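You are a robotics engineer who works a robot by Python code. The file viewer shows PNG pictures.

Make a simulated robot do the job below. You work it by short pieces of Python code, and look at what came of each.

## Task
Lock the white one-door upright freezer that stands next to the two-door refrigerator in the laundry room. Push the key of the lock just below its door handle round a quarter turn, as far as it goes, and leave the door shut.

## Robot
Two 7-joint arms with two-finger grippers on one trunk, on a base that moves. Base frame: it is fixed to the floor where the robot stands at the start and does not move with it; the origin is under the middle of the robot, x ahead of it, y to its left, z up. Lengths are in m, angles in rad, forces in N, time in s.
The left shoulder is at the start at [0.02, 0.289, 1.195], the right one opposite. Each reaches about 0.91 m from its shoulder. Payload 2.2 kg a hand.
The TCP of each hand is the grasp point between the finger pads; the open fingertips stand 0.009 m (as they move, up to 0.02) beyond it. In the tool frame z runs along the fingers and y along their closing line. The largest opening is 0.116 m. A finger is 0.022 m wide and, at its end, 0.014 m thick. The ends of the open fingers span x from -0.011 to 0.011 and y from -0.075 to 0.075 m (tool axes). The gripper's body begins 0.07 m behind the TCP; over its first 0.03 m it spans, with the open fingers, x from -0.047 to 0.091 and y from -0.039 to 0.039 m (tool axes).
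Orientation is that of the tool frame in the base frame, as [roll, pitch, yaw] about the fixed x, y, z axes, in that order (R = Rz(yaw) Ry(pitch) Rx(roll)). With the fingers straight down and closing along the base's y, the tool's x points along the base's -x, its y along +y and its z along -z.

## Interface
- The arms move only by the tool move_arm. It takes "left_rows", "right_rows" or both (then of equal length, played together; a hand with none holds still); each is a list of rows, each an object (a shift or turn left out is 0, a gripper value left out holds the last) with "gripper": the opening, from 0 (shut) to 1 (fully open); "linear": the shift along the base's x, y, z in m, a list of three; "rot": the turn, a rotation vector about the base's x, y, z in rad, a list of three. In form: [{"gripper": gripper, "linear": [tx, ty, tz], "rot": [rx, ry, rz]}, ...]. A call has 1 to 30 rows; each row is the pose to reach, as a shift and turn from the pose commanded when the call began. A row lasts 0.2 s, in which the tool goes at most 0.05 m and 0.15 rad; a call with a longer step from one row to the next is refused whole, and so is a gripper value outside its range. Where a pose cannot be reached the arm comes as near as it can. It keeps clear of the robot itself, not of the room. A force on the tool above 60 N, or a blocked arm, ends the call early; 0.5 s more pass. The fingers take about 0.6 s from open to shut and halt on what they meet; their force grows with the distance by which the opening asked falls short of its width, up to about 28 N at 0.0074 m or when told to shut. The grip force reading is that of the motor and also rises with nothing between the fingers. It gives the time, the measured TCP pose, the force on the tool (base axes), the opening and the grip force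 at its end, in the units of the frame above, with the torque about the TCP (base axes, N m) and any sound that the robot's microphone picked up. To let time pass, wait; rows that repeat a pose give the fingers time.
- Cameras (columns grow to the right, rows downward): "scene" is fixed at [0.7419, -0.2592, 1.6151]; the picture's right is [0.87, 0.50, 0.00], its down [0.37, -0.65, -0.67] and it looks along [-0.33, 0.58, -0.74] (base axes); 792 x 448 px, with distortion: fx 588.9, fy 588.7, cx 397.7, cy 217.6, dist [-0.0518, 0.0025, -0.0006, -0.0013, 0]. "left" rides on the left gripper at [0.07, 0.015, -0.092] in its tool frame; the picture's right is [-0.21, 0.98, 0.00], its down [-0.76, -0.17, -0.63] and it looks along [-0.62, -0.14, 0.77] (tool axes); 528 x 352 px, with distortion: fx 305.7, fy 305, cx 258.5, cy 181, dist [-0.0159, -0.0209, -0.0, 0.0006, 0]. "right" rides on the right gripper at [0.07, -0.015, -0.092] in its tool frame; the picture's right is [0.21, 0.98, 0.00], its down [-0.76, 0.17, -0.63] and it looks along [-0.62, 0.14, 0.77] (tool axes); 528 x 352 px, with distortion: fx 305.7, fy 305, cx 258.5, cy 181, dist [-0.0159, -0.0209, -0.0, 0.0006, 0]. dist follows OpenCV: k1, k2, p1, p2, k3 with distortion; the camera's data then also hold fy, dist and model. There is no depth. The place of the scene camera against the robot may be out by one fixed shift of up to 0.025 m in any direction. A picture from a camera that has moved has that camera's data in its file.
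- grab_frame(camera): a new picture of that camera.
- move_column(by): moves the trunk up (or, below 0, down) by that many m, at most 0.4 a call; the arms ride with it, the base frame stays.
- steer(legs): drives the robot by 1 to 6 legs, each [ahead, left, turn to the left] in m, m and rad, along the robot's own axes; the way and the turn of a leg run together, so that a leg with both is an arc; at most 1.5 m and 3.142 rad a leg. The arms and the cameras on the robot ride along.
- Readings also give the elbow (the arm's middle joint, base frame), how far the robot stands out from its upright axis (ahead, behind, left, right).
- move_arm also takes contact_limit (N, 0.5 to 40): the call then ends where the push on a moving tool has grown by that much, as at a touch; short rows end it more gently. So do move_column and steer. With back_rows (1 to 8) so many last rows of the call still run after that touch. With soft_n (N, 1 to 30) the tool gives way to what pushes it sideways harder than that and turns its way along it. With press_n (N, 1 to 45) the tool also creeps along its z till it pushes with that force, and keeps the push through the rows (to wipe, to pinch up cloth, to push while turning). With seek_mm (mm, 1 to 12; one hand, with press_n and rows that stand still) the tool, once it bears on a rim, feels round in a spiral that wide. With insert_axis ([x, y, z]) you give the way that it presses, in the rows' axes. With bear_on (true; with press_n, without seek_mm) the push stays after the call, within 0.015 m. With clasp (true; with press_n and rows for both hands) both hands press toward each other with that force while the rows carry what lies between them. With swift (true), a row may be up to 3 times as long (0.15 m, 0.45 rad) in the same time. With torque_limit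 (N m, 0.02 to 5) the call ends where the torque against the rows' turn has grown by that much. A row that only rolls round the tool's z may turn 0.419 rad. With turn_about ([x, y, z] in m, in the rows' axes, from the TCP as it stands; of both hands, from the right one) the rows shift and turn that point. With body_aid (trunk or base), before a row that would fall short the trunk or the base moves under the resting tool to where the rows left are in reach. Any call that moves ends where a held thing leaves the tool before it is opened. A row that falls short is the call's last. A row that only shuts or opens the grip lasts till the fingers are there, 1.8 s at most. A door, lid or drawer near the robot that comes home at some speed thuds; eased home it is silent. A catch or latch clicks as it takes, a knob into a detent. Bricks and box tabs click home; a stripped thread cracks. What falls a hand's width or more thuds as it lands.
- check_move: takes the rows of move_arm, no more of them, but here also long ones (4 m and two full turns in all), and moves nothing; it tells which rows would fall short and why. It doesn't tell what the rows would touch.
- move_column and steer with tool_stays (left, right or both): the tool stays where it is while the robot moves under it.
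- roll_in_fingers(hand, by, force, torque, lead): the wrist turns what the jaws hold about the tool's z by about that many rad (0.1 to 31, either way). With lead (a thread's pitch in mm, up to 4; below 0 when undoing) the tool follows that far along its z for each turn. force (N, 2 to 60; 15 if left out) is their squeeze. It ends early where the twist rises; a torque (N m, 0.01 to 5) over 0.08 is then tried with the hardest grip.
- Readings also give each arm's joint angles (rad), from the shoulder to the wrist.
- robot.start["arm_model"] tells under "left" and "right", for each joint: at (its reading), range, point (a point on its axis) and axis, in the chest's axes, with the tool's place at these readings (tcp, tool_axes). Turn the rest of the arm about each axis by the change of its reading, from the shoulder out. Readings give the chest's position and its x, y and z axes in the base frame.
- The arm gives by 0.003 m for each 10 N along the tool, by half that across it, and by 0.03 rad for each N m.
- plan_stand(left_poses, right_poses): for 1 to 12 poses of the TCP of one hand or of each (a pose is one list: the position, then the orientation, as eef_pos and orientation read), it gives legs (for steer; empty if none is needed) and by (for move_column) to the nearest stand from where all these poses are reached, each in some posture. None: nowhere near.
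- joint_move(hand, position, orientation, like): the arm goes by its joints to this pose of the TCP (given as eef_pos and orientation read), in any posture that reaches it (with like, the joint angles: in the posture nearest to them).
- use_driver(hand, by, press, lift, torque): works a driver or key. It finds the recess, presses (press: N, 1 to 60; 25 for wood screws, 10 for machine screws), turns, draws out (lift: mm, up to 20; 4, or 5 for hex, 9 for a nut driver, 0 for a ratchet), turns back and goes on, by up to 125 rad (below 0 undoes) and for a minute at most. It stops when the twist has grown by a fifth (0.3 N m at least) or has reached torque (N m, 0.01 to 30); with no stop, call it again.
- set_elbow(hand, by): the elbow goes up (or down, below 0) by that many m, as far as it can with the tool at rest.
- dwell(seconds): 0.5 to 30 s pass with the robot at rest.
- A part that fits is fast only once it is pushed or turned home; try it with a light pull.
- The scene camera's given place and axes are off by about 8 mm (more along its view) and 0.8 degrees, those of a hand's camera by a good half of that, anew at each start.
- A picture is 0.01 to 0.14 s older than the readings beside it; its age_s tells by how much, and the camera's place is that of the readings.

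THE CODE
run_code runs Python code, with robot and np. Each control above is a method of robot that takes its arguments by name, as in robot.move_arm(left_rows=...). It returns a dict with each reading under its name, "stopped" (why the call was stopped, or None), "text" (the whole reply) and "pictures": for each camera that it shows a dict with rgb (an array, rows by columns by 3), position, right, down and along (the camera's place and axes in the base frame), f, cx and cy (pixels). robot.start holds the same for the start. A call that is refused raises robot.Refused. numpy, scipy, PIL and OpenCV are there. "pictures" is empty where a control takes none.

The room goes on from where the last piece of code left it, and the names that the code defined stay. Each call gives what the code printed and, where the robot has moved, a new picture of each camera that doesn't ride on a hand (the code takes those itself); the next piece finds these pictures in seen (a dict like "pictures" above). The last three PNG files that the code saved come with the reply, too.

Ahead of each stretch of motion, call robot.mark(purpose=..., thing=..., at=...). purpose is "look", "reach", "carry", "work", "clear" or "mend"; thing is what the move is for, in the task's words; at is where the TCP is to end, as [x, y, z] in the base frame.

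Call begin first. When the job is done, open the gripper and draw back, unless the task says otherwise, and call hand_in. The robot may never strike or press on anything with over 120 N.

Request:
begin()

```text
The code runs in /workdir/runs/start0.
t: 0.0
left_eef_pos: [0.458, 0.3461, 1.1533]
left_orientation: [-3.14, -0.003, -3.141]
left_ft_force: [-0.4, -0.3, -0.5]
left_moment: [-0.05, -0.02, -0.02]
left_finger_gap: 0.1143
left_finger_force: 0.1
left_joint angles: [2.827, 0.054, -0.112, 1.862, -0.021, -0.958, -0.112]
left_elbow: [0.163, 0.312, 1.5315]
right_eef_pos: [0.4616, -0.109, 1.166]
right_orientation: [-3.139, -0.002, 3.141]
right_ft_force: [0.3, 1.2, -0.4]
right_moment: [0.0, -0.02, 0.01]
right_finger_gap: 0.1143
right_finger_force: 0.0
right_joint angles: [2.759, -0.096, 0.41, 1.717, -0.079, -1.035, 0.456]
right_elbow: [0.1797, -0.242, 1.5182]
trunk travel left (down, up): [-0.339, 0.151]
robot x, y, heading: [0.001, 0.0006, 0.0]
stands out: [0.516, 0.303, 0.422, 0.35]
chest position: [0.0045, 0.0014, 1.1946]
chest axes: [[1.0, 0.0, -0.0035], [0.0, 1.0, -0.0012], [0.0035, 0.0012, 1.0]]
at 0 s; pictures: scene
```

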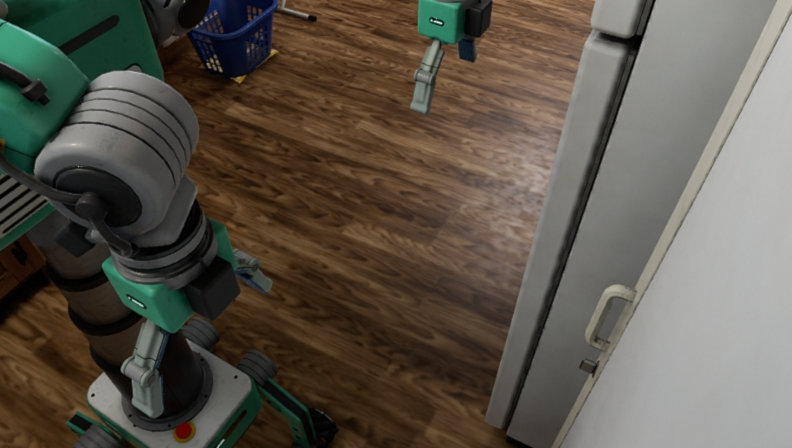

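```python
from PIL import Image
import cv2
print(robot.start.keys())
print(robot.start['arm_model'])
P={}
for c in ['scene','left','right']:
    r=robot.grab_frame(camera=c)
    p=r['pictures'][c]; P[c]=p
    print(c,{k:v for k,v in p.items() if k!='rgb'})
Image.fromarray(P['scene']['rgb'][250:420,540:700]).resize((960,1020),Image.BICUBIC).save('s.png')
Image.fromarray(P['left']['rgb']).resize((1056,704),Image.BICUBIC).save('l.png')
Image.fromarray(P['right']['rgb']).resize((1056,704),Image.BICUBIC).save('r.png')
```

```text
dict_keys(['stopped', 'text', 't', 'left_eef_pos', 'left_orientation', 'left_ft_force', 'left_moment', 'left_finger_gap', 'left_finger_force', 'left_joint angles', 'left_elbow', 'right_eef_pos', 'right_orientation', 'right_ft_force', 'right_moment', 'right_finger_gap', 'right_finger_force', 'right_joint angles', 'right_elbow', 'trunk travel left (down, up)', 'robot x, y, heading', 'stands out', 'chest position', 'chest axes', 'pictures', 'arm_model'])
{'left': {'at': [2.82726, 0.05411, -0.11205, 1.86279, -0.02007, -0.95784, -0.1117], 'range': [[-1.15192, 2.96706], [-0.40143, 2.56563], [-2.56563, 2.56563], [0.03491, 2.51327], [-2.86234, 2.86234], [-2.00713, 2.00713], [-3.00197, 3.00197]], 'point': [[0.0158, 0.2143, 0.0013], [0.0158, 0.2872, 0.0014], [0.0492, 0.293, 0.1052], [0.1565, 0.31, 0.3378], [0.262, 0.3225, 0.3022], [0.4485, 0.3435, 0.1719], [0.4488, 0.3436, 0.1169]], 'axis': [[0.0, -1.0, -0.0012], [-0.9521, -0.0004, 0.3059], [-0.3055, -0.053, -0.9507], [-0.123, 0.9923, -0.0158], [-0.8163, -0.0921, 0.5703], [0.1116, -0.9938, -0.0007], [-0.0061, -0.0013, 1.0]], 'slides': [False, False, False, False, False, False, False], 'tcp': [0.4497, 0.3438, -0.0357], 'tool_axes': [[-1.0, -0.0001, -0.0061], [-0.0001, 1.0, 0.0013], [0.0061, 0.0013, -1.0]]}, 'right':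 {'at': [2.75919, -0.09599, 0.40945, 1.71775, -0.07889, -1.03463, 0.45501], 'range': [[-1.15192, 2.96706], [-0.40143, 2.56563], [-2.56563, 2.56563], [0.03491, 2.51327], [-2.86234, 2.86234], [-2.00713, 2.00713], [-3.00197, 3.00197]], 'point': [[0.0158, -0.217, 0.0008], [0.0158, -0.29, 0.0008], [0.056, -0.2796, 0.1018], [0.1761, -0.2431, 0.3257], [0.2746, -0.1976, 0.2982], [0.4518, -0.1111, 0.1827], [0.4521, -0.1111, 0.1277]], 'axis': [[0.0, -1.0, -0.0012], [0.9291, 0.0004, -0.3699], [0.3682, 0.0947, 0.9249], [-0.4024, 0.913, 0.0667], [0.7752, 0.3785, -0.5057], [0.4395, -0.8982, 0.0014], [0.0059, 0.0014, -1.0]], 'slides': [False, False, False, False, False, False, False], 'tcp': [0.453, -0.1108, -0.0249], 'tool_axes': [[-1.0, 0.0, -0.0059], [0.0, 1.0, 0.0014], [0.0059, 0.0014, -1.0]]}}
scene {'position': array([ 0.7419, -0.2592,  1.6151]), 'right': array([0.8665, 0.4992, 0.    ]), 'down': array([ 0.3719, -0.6455, -0.6671]), 'along': array([-0.333,  0.578, -0.745]), 'f': 588.9, 'cx': 397.7, 'cy': 217.6, 'fy': 588.7, 'dist': array([-0.0518,  0.0025, -0.0006, -0.0013,  0.    ]), 'model': 'radial', 'age_s': 0.038}
left {'position': array([0.388 , 0.3632, 1.2457]), 'right': array([ 0.2146,  0.9767, -0.0015]), 'down': array([ 0.7579, -0.1656,  0.631 ]), 'along': array([ 0.616 , -0.1366, -0.7758]), 'f': 305.7, 'cx': 258.5, 'cy': 181.0, 'fy': 305.0, 'dist': array([-0.0159, -0.0209, -0.    ,  0.0006,  0.    ]), 'model': 'radial', 'age_s': 0.039}
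right {'position': array([ 0.3913, -0.1228,  1.2577]), 'right': array([-2.145e-01,  9.767e-01,  6.000e-04]), 'down': array([0.7577, 0.166 , 0.6311]), 'along': array([ 0.6163,  0.1358, -0.7757]), 'f': 305.7, 'cx': 258.5, 'cy': 181.0, 'fy': 305.0, 'dist': array([-0.0159, -0.0209, -0.    ,  0.0006,  0.    ]), 'model': 'radial', 'age_s': 0.031}
at 0 s; pictures: s.png, l.png, r.png
```

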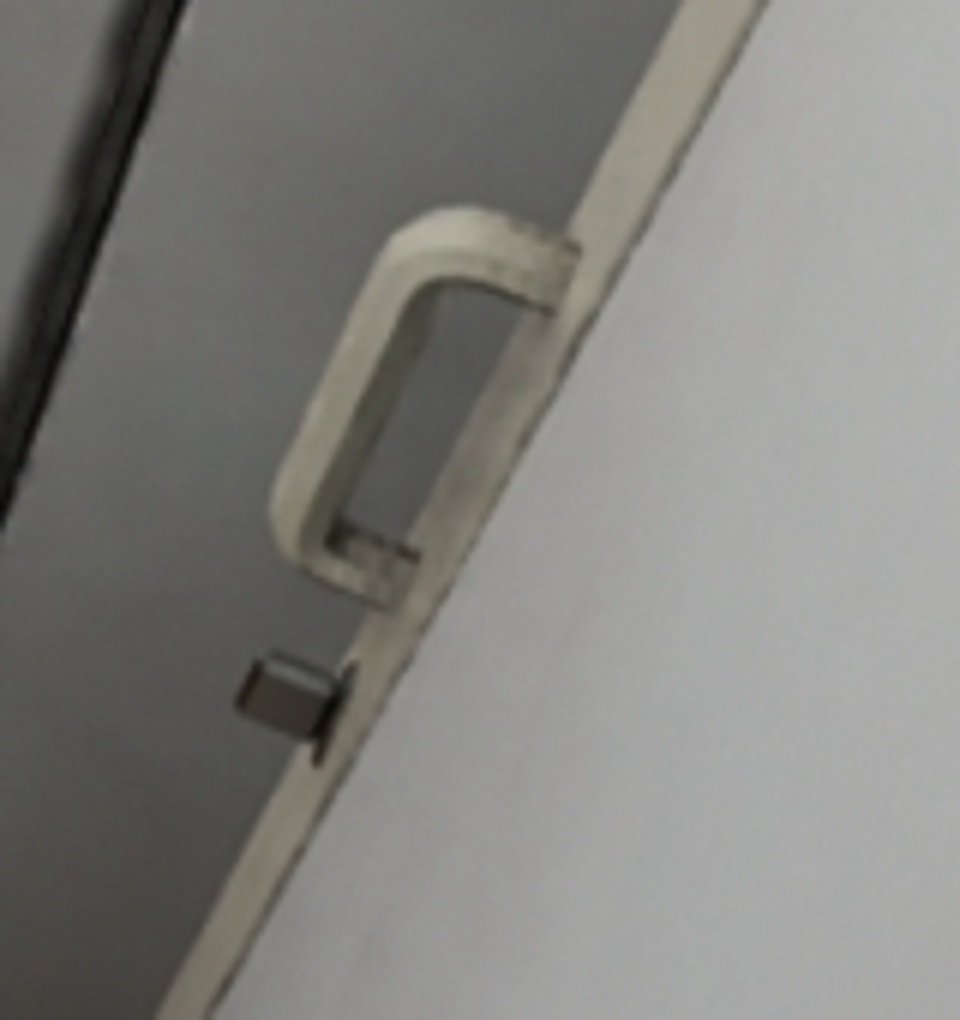

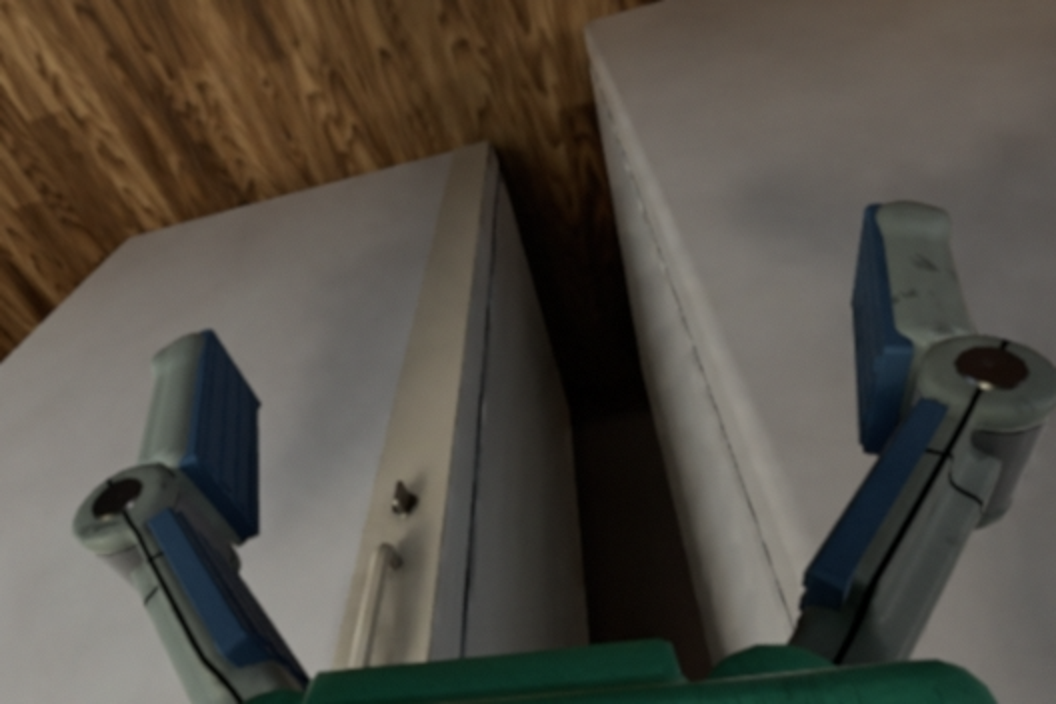

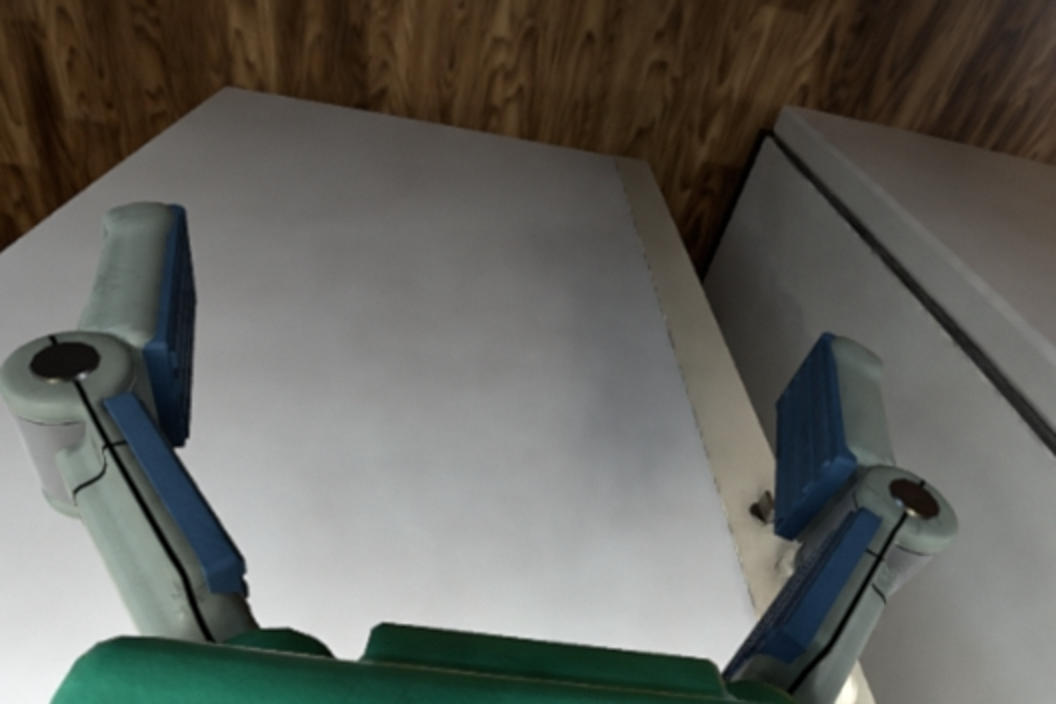

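```python
def ray(p,u,v):
    K=np.array([[p['f'],0,p['cx']],[0,p['fy'],p['cy']],[0,0,1]])
    x,y=cv2.undistortPoints(np.array([[[u,v]]],float),K,np.array(p['dist']))[0,0]
    d=x*np.array(p['right'])+y*np.array(p['down'])+np.array(p['along'])
    return np.array(p['position']),d/np.linalg.norm(d)
def proj(p,X):
    X=np.atleast_2d(X)-p['position']
    R=np.array([p['right'],p['down'],p['along']])
    K=np.array([[p['f'],0,p['cx']],[0,p['fy'],p['cy']],[0,0,1]])
    return cv2.projectPoints((X@R.T).reshape(-1,1,3),np.zeros(3),np.zeros(3),K,np.array(p['dist']))[0].reshape(-1,2)
def tri(rs):
    A=np.zeros((3,3));b=np.zeros(3)
    for o,d in rs:
        M=np.eye(3)-np.outer(d,d);A+=M;b+=M@o
    X=np.linalg.solve(A,b)
    return X,[np.linalg.norm(np.cross(X-o,d)) for o,d in rs]
def plane(r,n,c):
    o,d=r;n=np.array(n);return o+d*(c-n@o)/(n@d)
def crop(p,u0,v0,w,h,s,name,g=1.0):
    a=p['rgb'][v0:v0+h,u0:u0+w].astype(float)/255
    a=(a**g*255).astype(np.uint8)
    Image.fromarray(a).resize((w*s,h*s),Image.BICUBIC).save(name)
crop(P['left'],175,225,60,75,14,'l.png',0.7)
crop(P['right'],355,230,60,70,14,'r.png',0.8)
crop(P['scene'],565,335,60,60,16,'s.png',0.8)
for c,pts in [('right',[(227/2,87/2),(646/2,161/2),(787/2,105/2),(1056/2,163/2)]),('left',[(130/2,238/2),(488/2,142/2),(587/2,24/2),(660/2,1)])]:
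    for u,v in pts: print(c,plane(ray(P[c],u,v),[0,0,1],0.03))
```

```text
right [ 0.82257034 -0.5946441   0.03      ]
right [0.79126441 0.23586443 0.03      ]
right [0.62523367 0.46546543 0.03      ]
right [0.59695807 1.08160632 0.03      ]
left [ 0.82127794 -0.61599089  0.03      ]
left [0.78973725 0.21394882 0.03      ]
left [0.62259044 0.43677131 0.03      ]
left [0.61477333 0.56635604 0.03      ]
at 0 s; pictures: l.png, r.png, s.png
```

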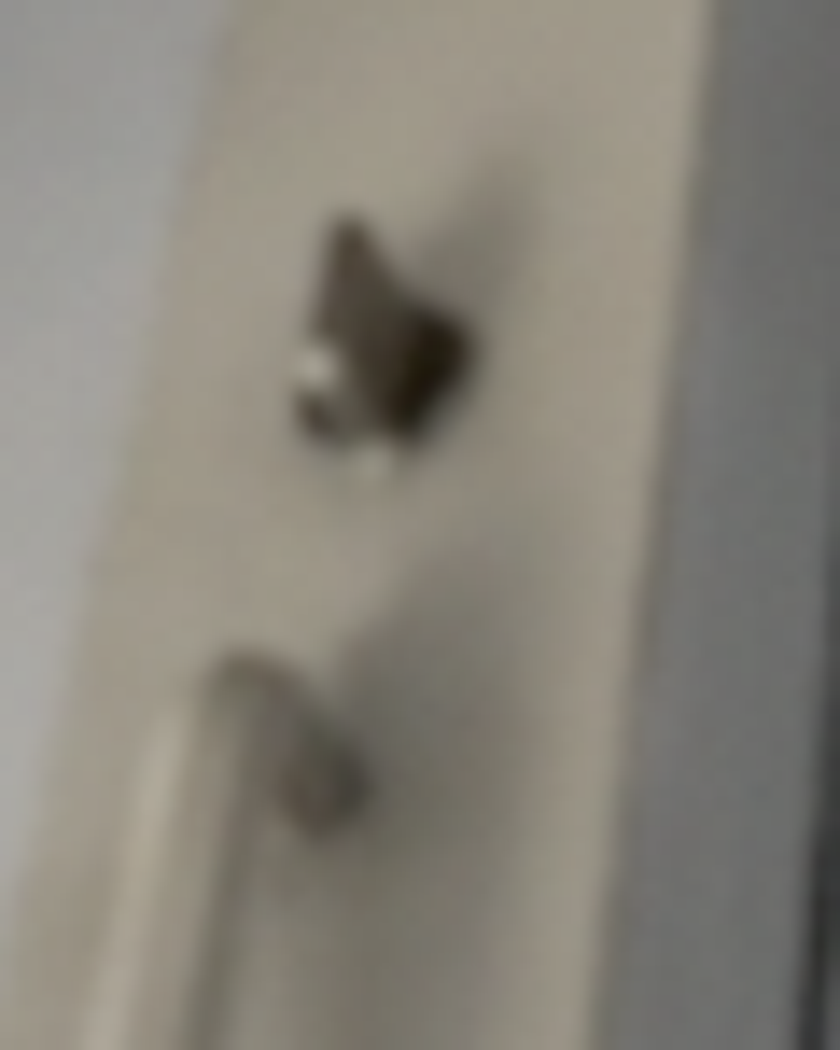

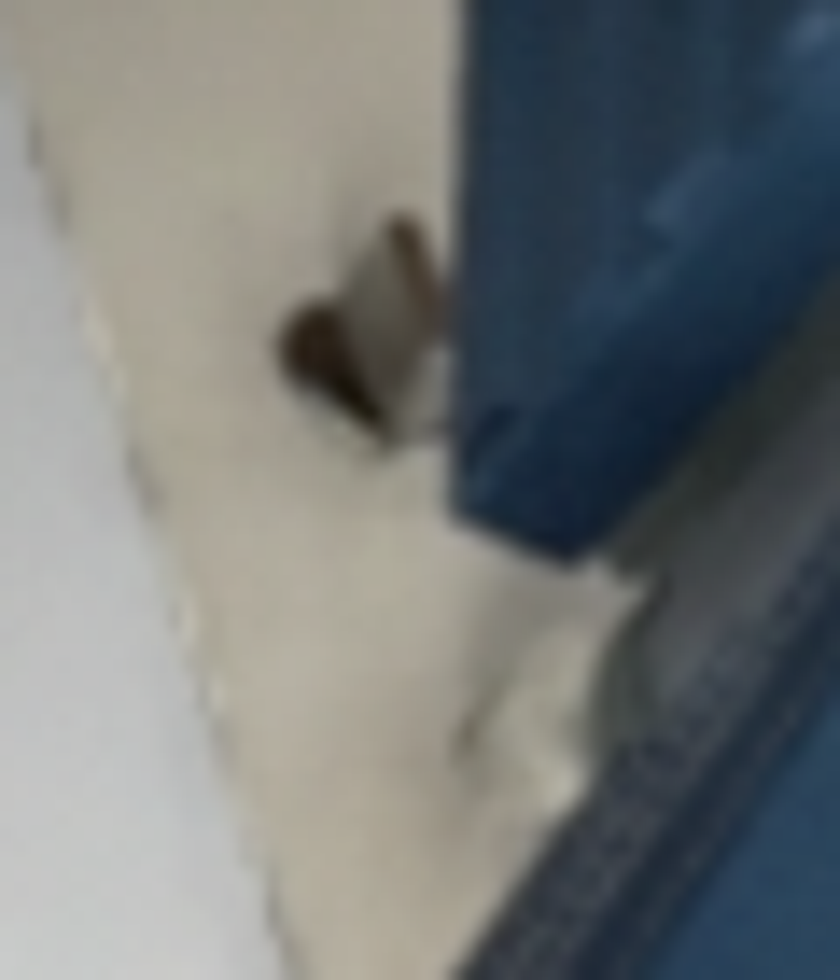

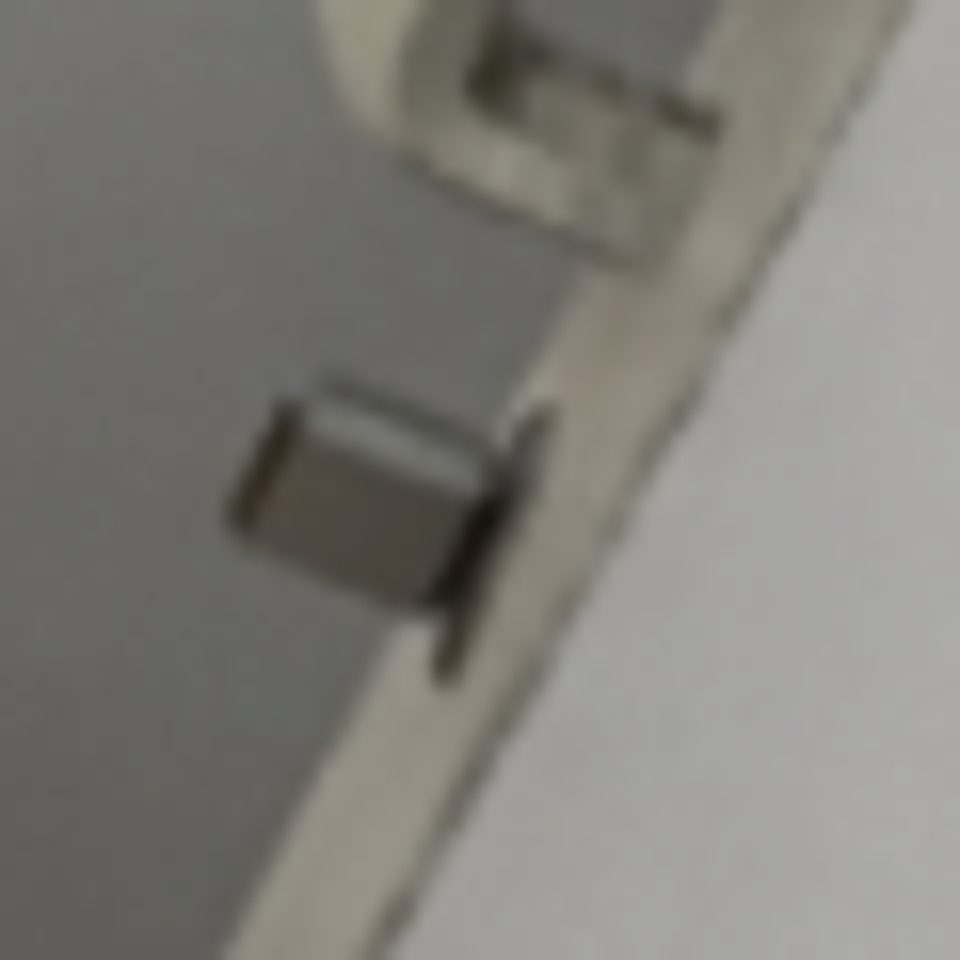

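```python
def L(x,y):return ray(P['left'],175+x/14-.5,225+y/14-.5)
def Rr(x,y):return ray(P['right'],355+x/14-.5,230+y/14-.5)
def S(x,y):return ray(P['scene'],565+x/16-.5,335+y/16-.5)
for n,rs in dict(outer_low=[L(348,215),Rr(403,215),S(232,525)],outer_top=[L(315,360),Rr(445,345),S(305,390)],rose=[L(385,385),Rr(370,375),S(490,545)],handle_foot=[L(325,785),Rr(520,740),S(680,195)]).items():
    print(n,tri(rs),tri(rs[:2]))
print('door corner', tri([ray(P['right'],646/2,161/2),ray(P['left'],488/2,142/2)]))
print('door corner', tri([ray(P['right'],227/2,87/2),ray(P['left'],130/2,238/2)]))
print('fridge corner', tri([ray(P['right'],787/2,105/2),ray(P['left'],587/2,24/2)]),tri([ray(P['right'],787/2,105/2),ray(P['left'],587/2,24/2),ray(P['scene'],487,421)]))
```

```text
outer_low (array([0.76299846, 0.18048259, 0.90913054]), [np.float64(0.0035200414034230547), np.float64(0.004936098839010663), np.float64(0.004183206523709831)]) (array([0.75619546, 0.18101062, 0.91423639]), [np.float64(0.0017343009892389848), np.float64(0.0017343009892389818)])
outer_top (array([0.76329838, 0.18007687, 0.93042993]), [np.float64(0.003724931914621924), np.float64(0.0038694806641841255), np.float64(0.0038637531224736082)]) (array([0.75680773, 0.17990454, 0.93450579]), [np.float64(0.0012724149265771411), np.float64(0.001272414926577046)])
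rose (array([0.78119994, 0.18113372, 0.92090793]), [np.float64(0.0038844150550069287), np.float64(0.004861024193505194), np.float64(0.004293964150548569)]) (array([0.77363295, 0.18133012, 0.92593574]), [np.float64(0.0015674578084533804), np.float64(0.001567457808453261)])
handle_foot (array([0.78121235, 0.18238852, 0.97503613]), [np.float64(0.0035209990213333374), np.float64(0.0048243943674098014), np.float64(0.004441667060696555)]) (array([0.77336973, 0.18233972, 0.97924731]), [np.float64(0.00037486828707489146), np.float64(0.0003748682870751065)])
door corner (array([0.77321973, 0.22039164, 0.0826688 ]), [np.float64(0.0008425219685605208), np.float64(0.0008425219685606366)])
door corner (array([ 0.80376255, -0.57483309,  0.08132848]), [np.float64(0.0007330972147257382), np.float64(0.000733097214725752)])
fridge corner (array([0.61084108, 0.43266974, 0.09816596]), [np.float64(0.0013790326453158705), np.float64(0.0013790326453158308)]) (array([0.62211796, 0.43853614, 0.0538082 ]), [np.float64(0.01422533135442039), np.float64(0.005130737703904248), np.float64(0.012528529026698237)])
at 0 s; pictures: none, as the robot has not moved
```

```python
from scipy.spatial.transform import Rotation as Rot
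a=0.0384
N=np.array([np.cos(a),np.sin(a),0]); T=np.array([-np.sin(a),np.cos(a),0]); Z=np.array([0,0,1.])
Rg=Rot.from_matrix(np.column_stack([-Z,T,N]))
key=np.array([0.760,0.1805,0.923])
cur_p=np.array(robot.start['left_eef_pos']); cur_R=Rot.from_euler('xyz',robot.start['left_orientation'])
def rows_to(p,R,n,g0=None,g1=None):
    d=p-cur_p; rv=(R*cur_R.inv()).as_rotvec(); out=[]
    for i in range(1,n+1):
        t=i/n; s=0.6*(3*t*t-2*t**3)+0.4*t
        r={'linear':list(map(float,d*s)),'rot':list(map(float,rv*s))}
        if g1 is not None: r['gripper']=float(g0+(g1-g0)*min(1,t*1.4))
        out.append(r)
    return out
pre=key-0.06*N
rows=rows_to(pre,Rg,15,1.0,0.3)
print(robot.check_move(left_rows=rows)['text'])
for sgn in (1,-1):
    rr=rows+[rows_to(key+0.004*N,Rot.from_rotvec(N*sgn*t)*Rg,1)[0] for t in (0,0.4,0.8,1.2,1.65)]
    print(robot.check_move(left_rows=rr)['text'])
```

```text
every row is in reach
every row is in reach
every row is in reach
at 0 s; pictures: scene
```

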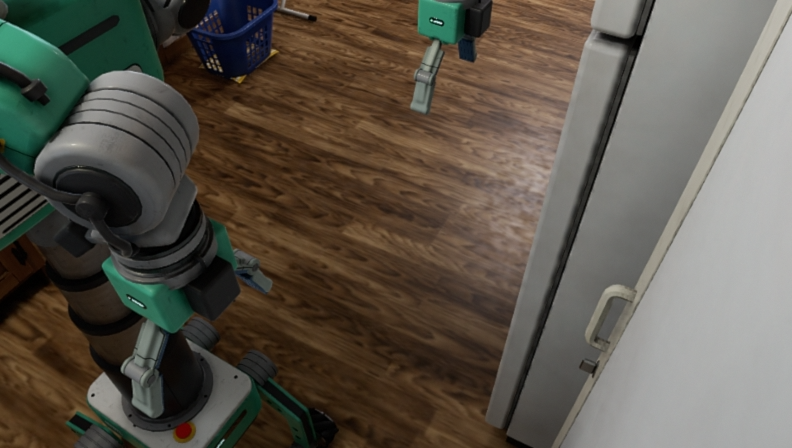

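```python
robot.mark(purpose='reach',thing='key of the freezer lock',at=list(map(float,pre)))
r=robot.move_arm(left_rows=rows); print(r['text'])
cur_p=pre.copy(); cur_R=Rg
L1=robot.grab_frame(camera='left')['pictures']['left']
S1=robot.grab_frame(camera='scene')['pictures']['scene']
crop(L1,0,0,528,352,2,'l.png',0.8)
crop(S1,460,270,200,150,5,'s.png',0.8)
print(proj(L1,key))
```

```text
t: 4.2
left_eef_pos: [0.6992, 0.1777, 0.925]
left_orientation: [-2.121, 1.568, -2.08]
left_ft_force: [-0.8, -0.1, -1.2]
left_moment: [0.02, 0.01, 0.0]
left_finger_gap: 0.0331
left_finger_force: 0.0
left_joint angles: [1.787, -0.18, 0.127, 1.515, 0.251, 1.332, -0.148]
left_elbow: [0.3766, 0.2167, 1.2419]
right_eef_pos: [0.4593, -0.1087, 1.1654]
right_orientation: [-3.139, -0.002, 3.141]
right_ft_force: [-0.9, -1.1, -0.8]
right_moment: [0.0, -0.03, 0.03]
right_finger_gap: 0.1143
right_finger_force: 0.0
right_joint angles: [2.761, -0.096, 0.41, 1.719, -0.079, -1.035, 0.456]
right_elbow: [0.1797, -0.242, 1.5182]
left joints allow a turn about the tool's z of: [0.873, -4.887]
trunk travel left (down, up): [-0.339, 0.151]
robot x, y, heading: [0.001, 0.0006, 0.0]
stands out: [0.723, 0.303, 0.355, 0.351]
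chest position: [0.0059, -0.0006, 1.1929]
chest axes: [[1.0, 0.0, -0.0043], [0.0, 1.0, -0.0001], [0.0043, 0.0001, 1.0]]
[[257.01439464 100.19195952]]
at 4 s; pictures: scene, l.png, s.png
```

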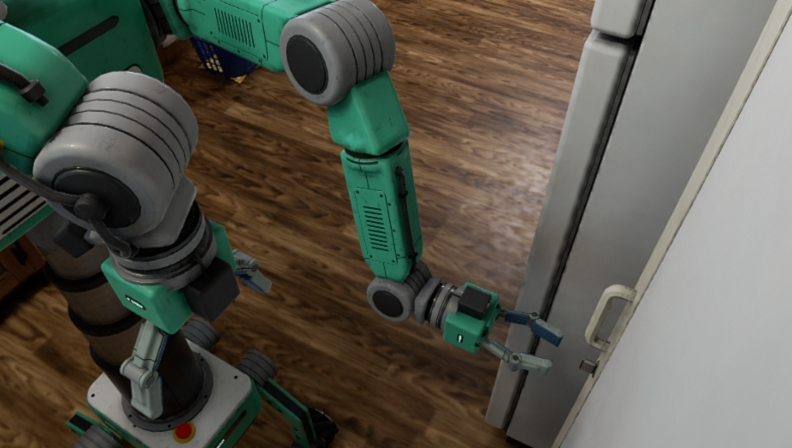

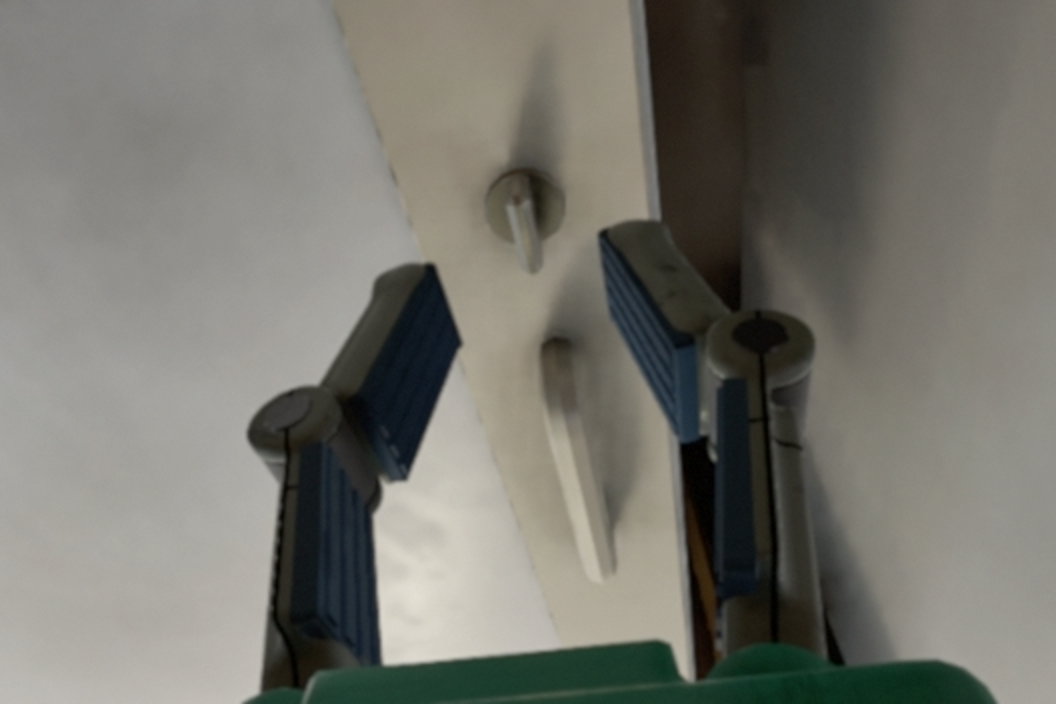

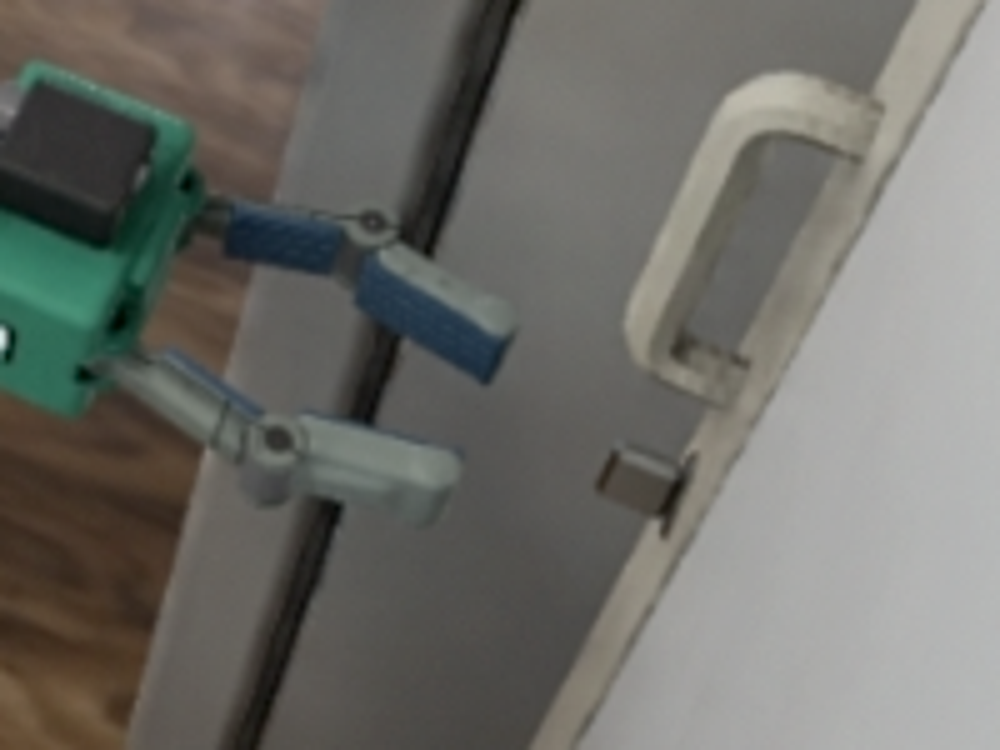

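```python
crop(L1,230,72,70,75,14,'l.png',0.8)
print({k:v for k,v in L1.items() if k!='rgb'})
for sgn in (1,-1):
    rr=[rows_to(key+0.004*N,Rot.from_rotvec(N*sgn*t)*Rg,1)[0] for t in np.linspace(0,1.8,10)]
    print(robot.check_move(left_rows=rr)['text'])
crop(S1,520,315,100,75,10,'s.png',0.8)
```

```text
{'position': array([0.6069, 0.1893, 0.8558]), 'right': array([-0.0428,  0.976 ,  0.2135]), 'down': array([-0.6239, -0.193 ,  0.7573]), 'along': array([ 0.7804, -0.1008,  0.6171]), 'f': 305.7, 'cx': 258.5, 'cy': 181.0, 'fy': 305.0, 'dist': array([-0.0159, -0.0209, -0.    ,  0.0006,  0.    ]), 'model': 'radial', 'age_s': 0.022}
every row is in reach
every row is in reach
at 4 s; pictures: scene, l.png, s.png
```

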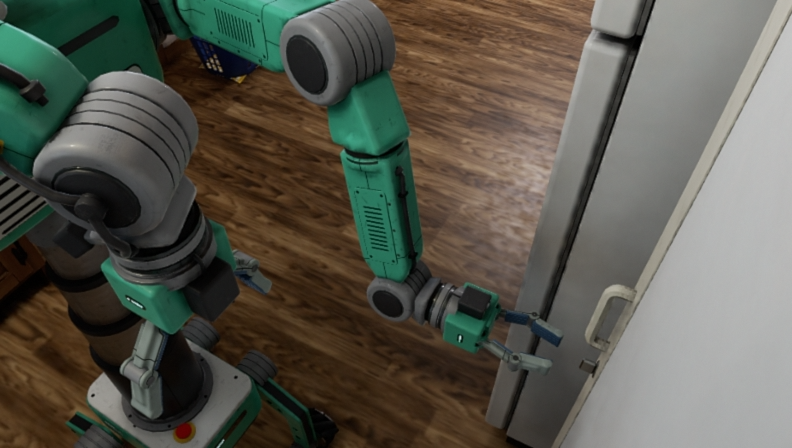

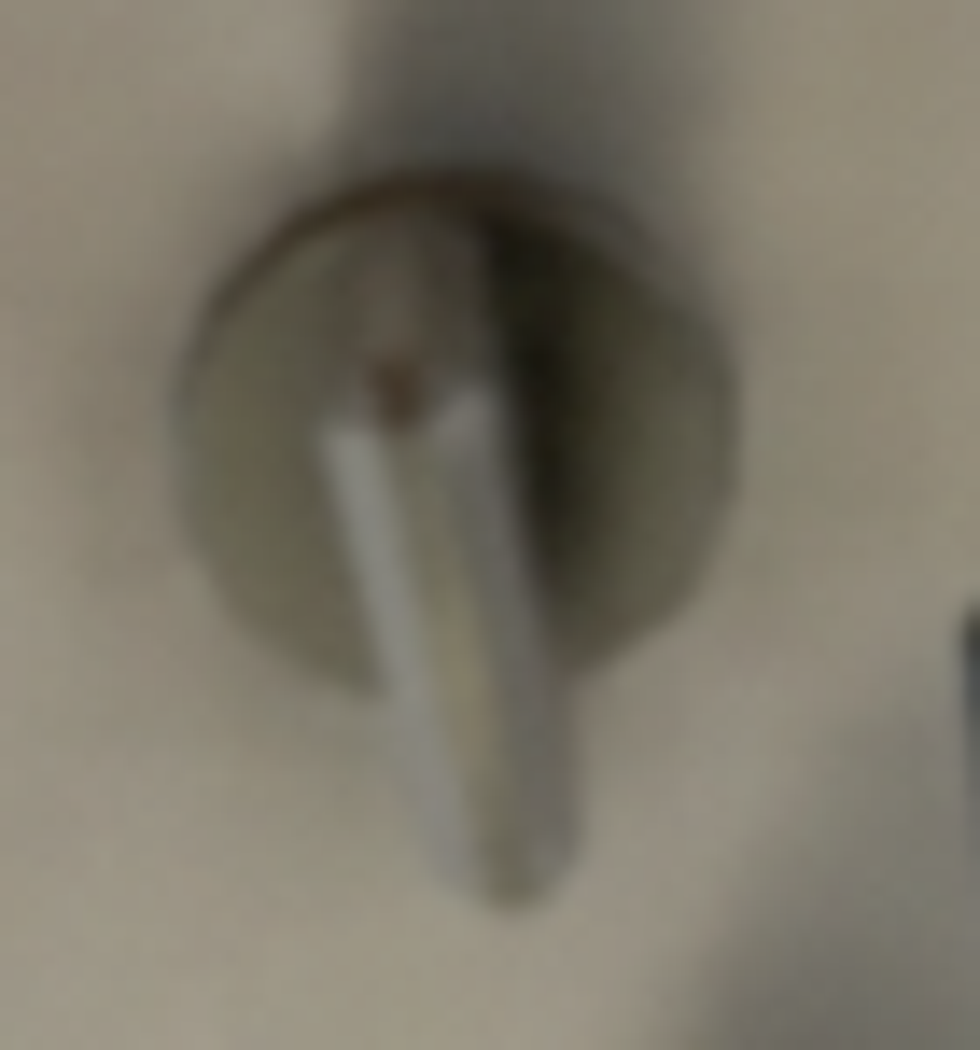

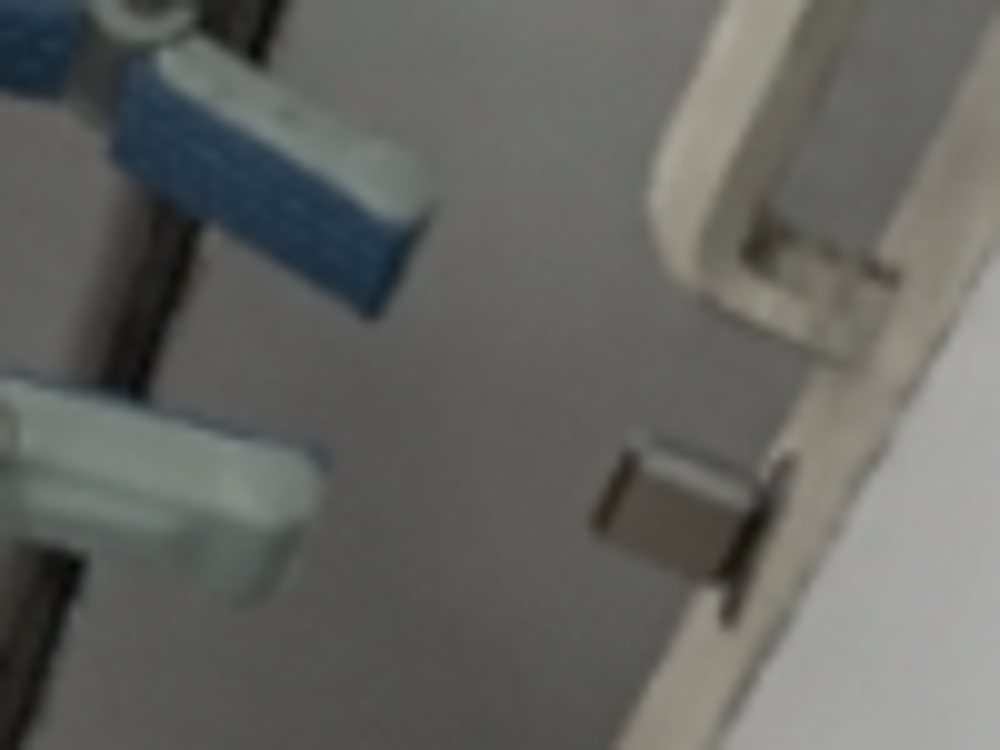

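```python
def L2(x,y):return ray(L1,230+x/14-.5,72+y/14-.5)
def S2(x,y):return ray(S1,520+x/10-.5,315+y/10-.5)
def Lf(x,y):return ray(L1,x/2-.5,y/2-.5)
np.set_printoptions(precision=4,suppress=True)
for n,rs in dict(outer_low=[L2(398,410),L(348,215),Rr(403,215),S(232,525)],outer_top=[L2(512,905),L(315,360),Rr(445,345),S(305,390)],rose=[L2(455,450),L(385,385),Rr(370,375),S(490,545)]).items():
    for sub in (rs,rs[:3],[rs[0],rs[3]]):
        X,e=tri(sub); print(n,X,np.array(e))
tp=np.array(r['left_eef_pos']); tR=Rot.from_euler('xyz',r['left_orientation'])
# finger tip corners
for n,rs in dict(Llow=[Lf(601,234),S2(372,318)],Ltop=[Lf(607,310),S2(425,210)],Rtop=[Lf(461,343),S2(325,460)],Ljoint_low=[Lf(760,333)],).items():
    if len(rs)>1:
        X,e=tri(rs); print(n,X,tR.inv().apply(X-tp),np.array(e))
for n,(u,v),xx in [('Llow',(601,234),.011),('Rlow',(433,264),.011),('Ltop',(607,310),-.011),('Rtop',(461,343),-.011),('Lbase_low',(677,347),.011),('Lbase_top',(681,442),-.011),('Rbase_top',(406,478),-.011)]:
    o,d=Lf(u,v); o=tR.inv().apply(o-tp); d=tR.inv().apply(d)
    print(n,plane((o,d),[1,0,0],xx))
```

```text
outer_low [0.7592 0.1795 0.9156] [0.007  0.0048 0.0023 0.0086]
outer_low [0.7528 0.1809 0.9179] [0.0022 0.0028 0.0028]
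outer_low [0.7652 0.1761 0.9225] [0.0055 0.0055]
outer_top [0.7591 0.1792 0.9367] [0.0074 0.0045 0.002  0.0085]
outer_top [0.7528 0.1802 0.9385] [0.0027 0.0024 0.0033]
outer_top [0.7653 0.1762 0.9451] [0.0054 0.0054]
rose [0.7776 0.1804 0.9266] [0.0065 0.0046 0.0027 0.0083]
rose [0.771  0.1815 0.9287] [0.0018 0.0023 0.0024]
rose [0.7836 0.1775 0.9332] [0.0051 0.0051]
Llow [0.728  0.1945 0.9169] [0.0081 0.0156 0.0295] [0.0055 0.0055]
Ltop [0.7297 0.1956 0.9397] [-0.0148  0.0166  0.0311] [0.003 0.003]
Rtop [0.7313 0.1565 0.9409] [-0.0159 -0.0226  0.0312] [0.0052 0.0052]
Llow [0.011  0.0196 0.017 ]
Rlow [ 0.011  -0.0149  0.0184]
Ltop [-0.011   0.0187  0.0224]
Rtop [-0.011  -0.0152  0.0199]
Lbase_low [ 0.011   0.0266 -0.0212]
Lbase_top [-0.011   0.0264 -0.0198]
Rbase_top [-0.011  -0.0229 -0.0186]
at 4 s; pictures: none, as the robot has not moved
```

```python
crop(L1,115,100,300,150,5,'l.png',0.6)
crop(S1,490,305,80,80,14,'s.png',0.8)
crop(P['scene'],400,30,90,90,10,'r.png',0.8)
```

```text
at 4 s; pictures: l.png, s.png, r.png
```

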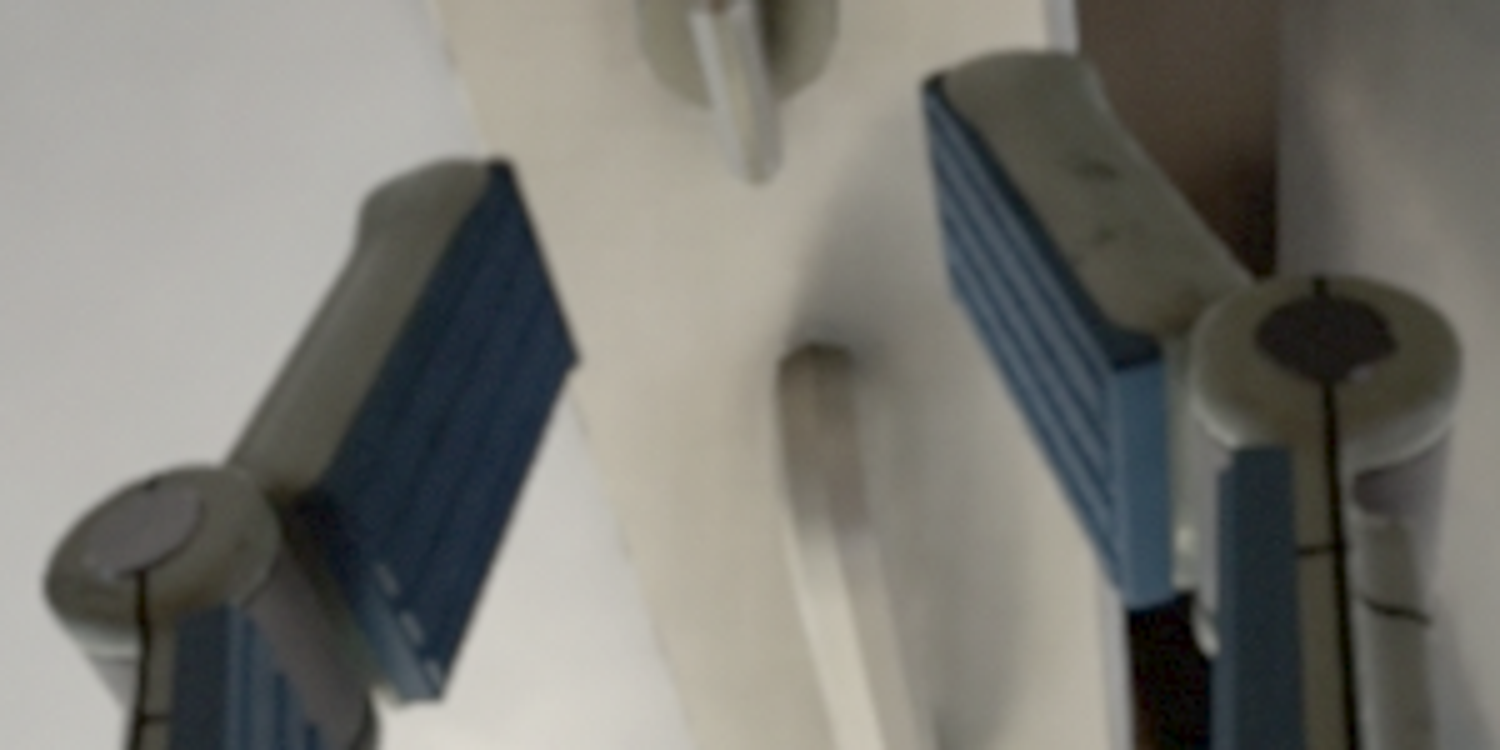

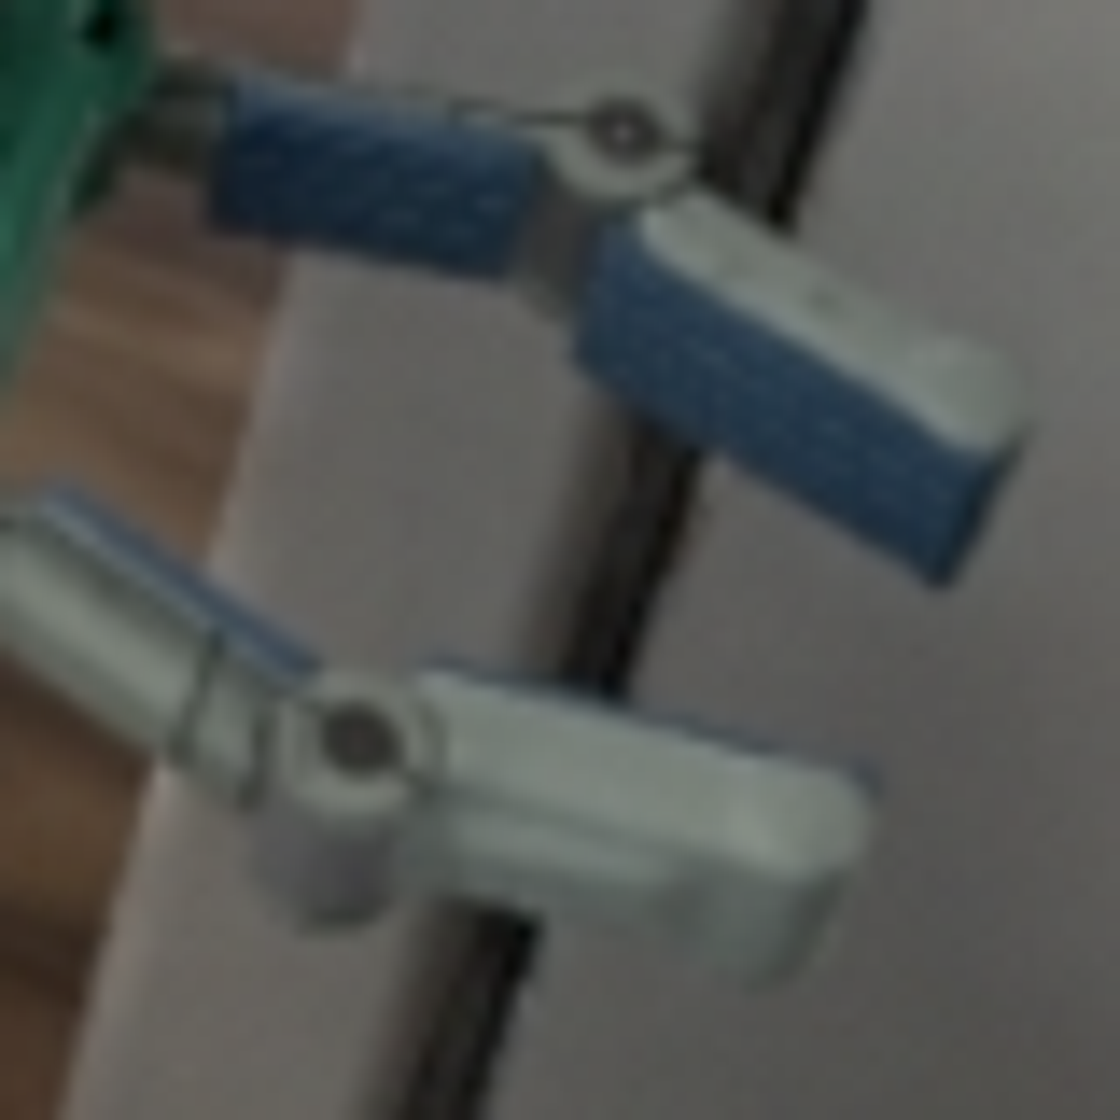

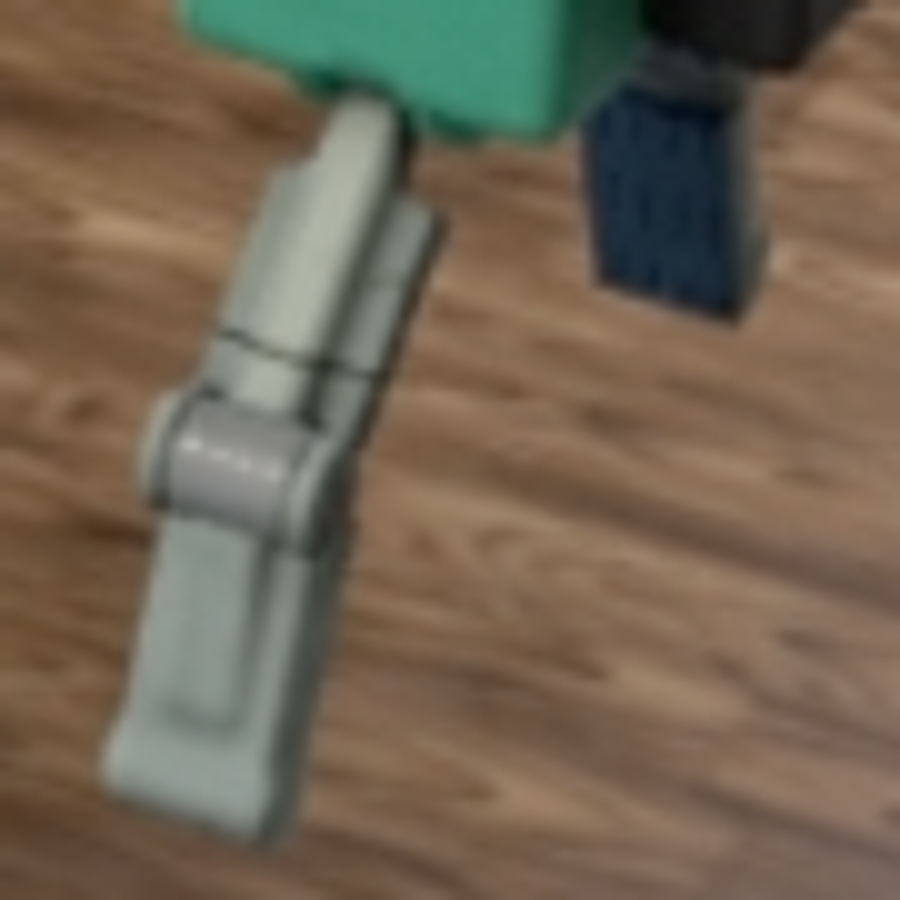

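```python
from scipy.optimize import least_squares
def adj(p,e):
    q=dict(p); R=np.array([p['right'],p['down'],p['along']]).T
    q['position']=np.array(p['position'])+R@e[:3]
    R2=R@Rot.from_rotvec(e[3:]).as_matrix()
    q['right'],q['down'],q['along']=R2.T
    return q
px=lambda u0,v0,s:(lambda x,y:np.array([u0+x/s-.5,v0+y/s-.5]))
l0=px(175,225,14);r0=px(355,230,14);s0=px(565,335,16);l1=px(230,72,14);lf=px(115,100,5);sf=px(490,305,14);h=px(0,0,2);so=px(400,30,10)
tp0=np.array(robot.start['left_eef_pos']);tR0=Rot.from_euler('xyz',robot.start['left_orientation'])
rp0=np.array(robot.start['right_eef_pos']);rR0=Rot.from_euler('xyz',robot.start['right_orientation'])
def res(x,v=False):
    eL,eR,eS=x[0:6],x[6:12],x[12:18]
    A,B,C,D=adj(P['left'],eL),adj(P['right'],eR),adj(P['scene'],eS),adj(L1,eL)
    ro=x[18:21];dep,hh=x[21:23]; tx,ty,tz=x[23:26]; jx,jy,jz=x[26:29]; by,bz=x[29:31]; oy,oz=x[31:33]; c1=x[33:36]; c2=x[36:39]
    out=[]
    def add(cam,X,uv,s=0.6): out.extend((proj(cam,X)[0]-uv)/s)
    lo=ro-dep*N-hh*Z; hi=ro-dep*N+hh*Z
    for X,o in [(lo,[l0(348,215),r0(403,215),s0(232,525),l1(398,410)]),(hi,[l0(315,360),r0(445,345),s0(305,390),l1(512,905)]),(ro,[l0(385,385),r0(370,375),s0(490,545),l1(455,450)])]:
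        for cam,uv in zip((A,B,C,D),o): add(cam,X,uv,0.8)
    W=lambda *v: tp+tR.apply(v)
    add(D,W(tx,ty,tz),lf(922,85),1);add(D,W(tx,-ty,tz),lf(508,160),1);add(D,W(-tx,ty,tz),lf(948,285),1.5);add(D,W(-tx,-ty,tz),lf(580,358),1)
    add(C,W(tx,ty,tz),sf(942,590));add(C,W(-tx,ty,tz),sf(1000,460),1);add(C,W(-tx,-ty,tz),sf(885,770),1)
    add(D,W(jx,jy,jz),lf(1325,338),1);add(D,W(jx,-jy,jz),lf(143,527),1);add(C,W(-jx,jy,jz),sf(622,130));add(C,W(-jx,-jy,jz),sf(360,738))
    add(D,W(tx,by,bz),lf(1112,370),1.5);add(D,W(-tx,by,bz),lf(1125,610),1.5);add(D,W(-tx,-by,bz),lf(440,698),1.5);add(C,W(tx,by,bz),sf(572,355),1)
    W0=lambda *v: tp0+tR0.apply(v)
    add(A,W0(tx,oy,oz),h(868,206),1.5);add(A,W0(tx,-oy,oz),h(212,330),1.5);add(A,W0(-tx,oy,oz),h(851,300),2);add(A,W0(-tx,-oy,oz),h(261,403),1.5)
    add(C,W0(tx,oy,oz),so(598,287),1);add(C,W0(-tx,oy,oz),so(738,325),1)
    W1=lambda *v: rp0+rR0.apply(v)
    add(B,W1(tx,oy,oz),h(826,333),1.5);add(B,W1(tx,-oy,oz),h(184,206),1.5);add(B,W1(-tx,oy,oz),h(776,405),1.5);add(B,W1(-tx,-oy,oz),h(198,298),2)
    add(A,c1,h(488,142),1);add(B,c1,h(646,161),1);add(A,c2,h(130,238),1);add(B,c2,h(227,87),1)
    out.append((c1[2]-c2[2])/0.002)
    if v: print(np.round(out,1))
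    out+=list(eL[:3]/.003)+list(eL[3:]/.006)+list(eR[:3]/.003)+list(eR[3:]/.006)+list(eS[:3]/.012)+list(eS[3:]/.012)
    out+=[(tx-.011)/.001,(ty-.0166)/.001,(oy-.0572)/.001,(oz-.009)/.002,(tz-.019)/.003]
    return np.array(out)
x0=np.r_[np.zeros(18),.775,.18,.927,.019,.011,.011,.0166,.019,.012,.035,-.028,.025,-.02,.057,.009,.773,.22,.08,.804,-.575,.08]
sol=least_squares(res,x0,x_scale=.003); x=sol.x; res(x,True)
sd=np.sqrt(np.diag(np.linalg.inv(sol.jac.T@sol.jac)))
print(x[:18].reshape(3,6)); print('rose',x[18:21],sd[18:21],'dep,hh',x[21:23]); print(x[23:33],x[33:])
print('rose in tool',tR.inv().apply(x[18:21]-tp), 'skew',np.arctan2(x[36]-x[33],x[34]-x[37]))
```

```text
[-0.3  0.4  0.  -0.3  0.5 -0.8 -0.3 -0.2  0.   0.3  1.1  0.4 -0.5 -0.2
 -0.1 -0.3  0.2 -0.  -0.4 -0.4  0.1  0.2 -0.1  0.1  0.7 -1.4  0.9 -0.3
  1.3  0.6  0.4 -0.6 -0.5 -0.  -1.2  1.3 -1.2 -0.2  0.4 -0.3 -0.4  0.8
  0.7  1.4  1.2 -1.6 -0.1 -0.2  0.6 -0.3  0.6  0.9  0.4  1.  -2.5  1.1
 -0.4  0.1 -0.9  1.  -0.8 -0.4  0.1 -0.5 -0.5 -0.  -0.5 -0.1  0.2  0.3
  0.3 -0.5 -0.6  0.7 -0.5 -0.3  0.3  0.6  0.5  0.1 -0.3 -0.3 -0.1]
[[-0.0012  0.0009  0.0022 -0.0051 -0.0087 -0.0052]
 [-0.002   0.0018  0.      0.0002  0.0053 -0.0067]
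 [-0.0006 -0.005   0.0216  0.0004 -0.0071 -0.0029]]
rose [0.7692 0.1788 0.9315] [0.0011 0.0003 0.0006] dep,hh [0.018  0.0104]
[ 0.0102  0.0167  0.0168  0.0124  0.0347 -0.0244  0.0236 -0.0215  0.0627
  0.0082] [ 0.7592  0.2086  0.1272  0.792  -0.5587  0.1274]
rose in tool [-0.0066 -0.0018  0.07  ] skew 0.04269750648097568
at 4 s; pictures: none, as the robot has not moved
```

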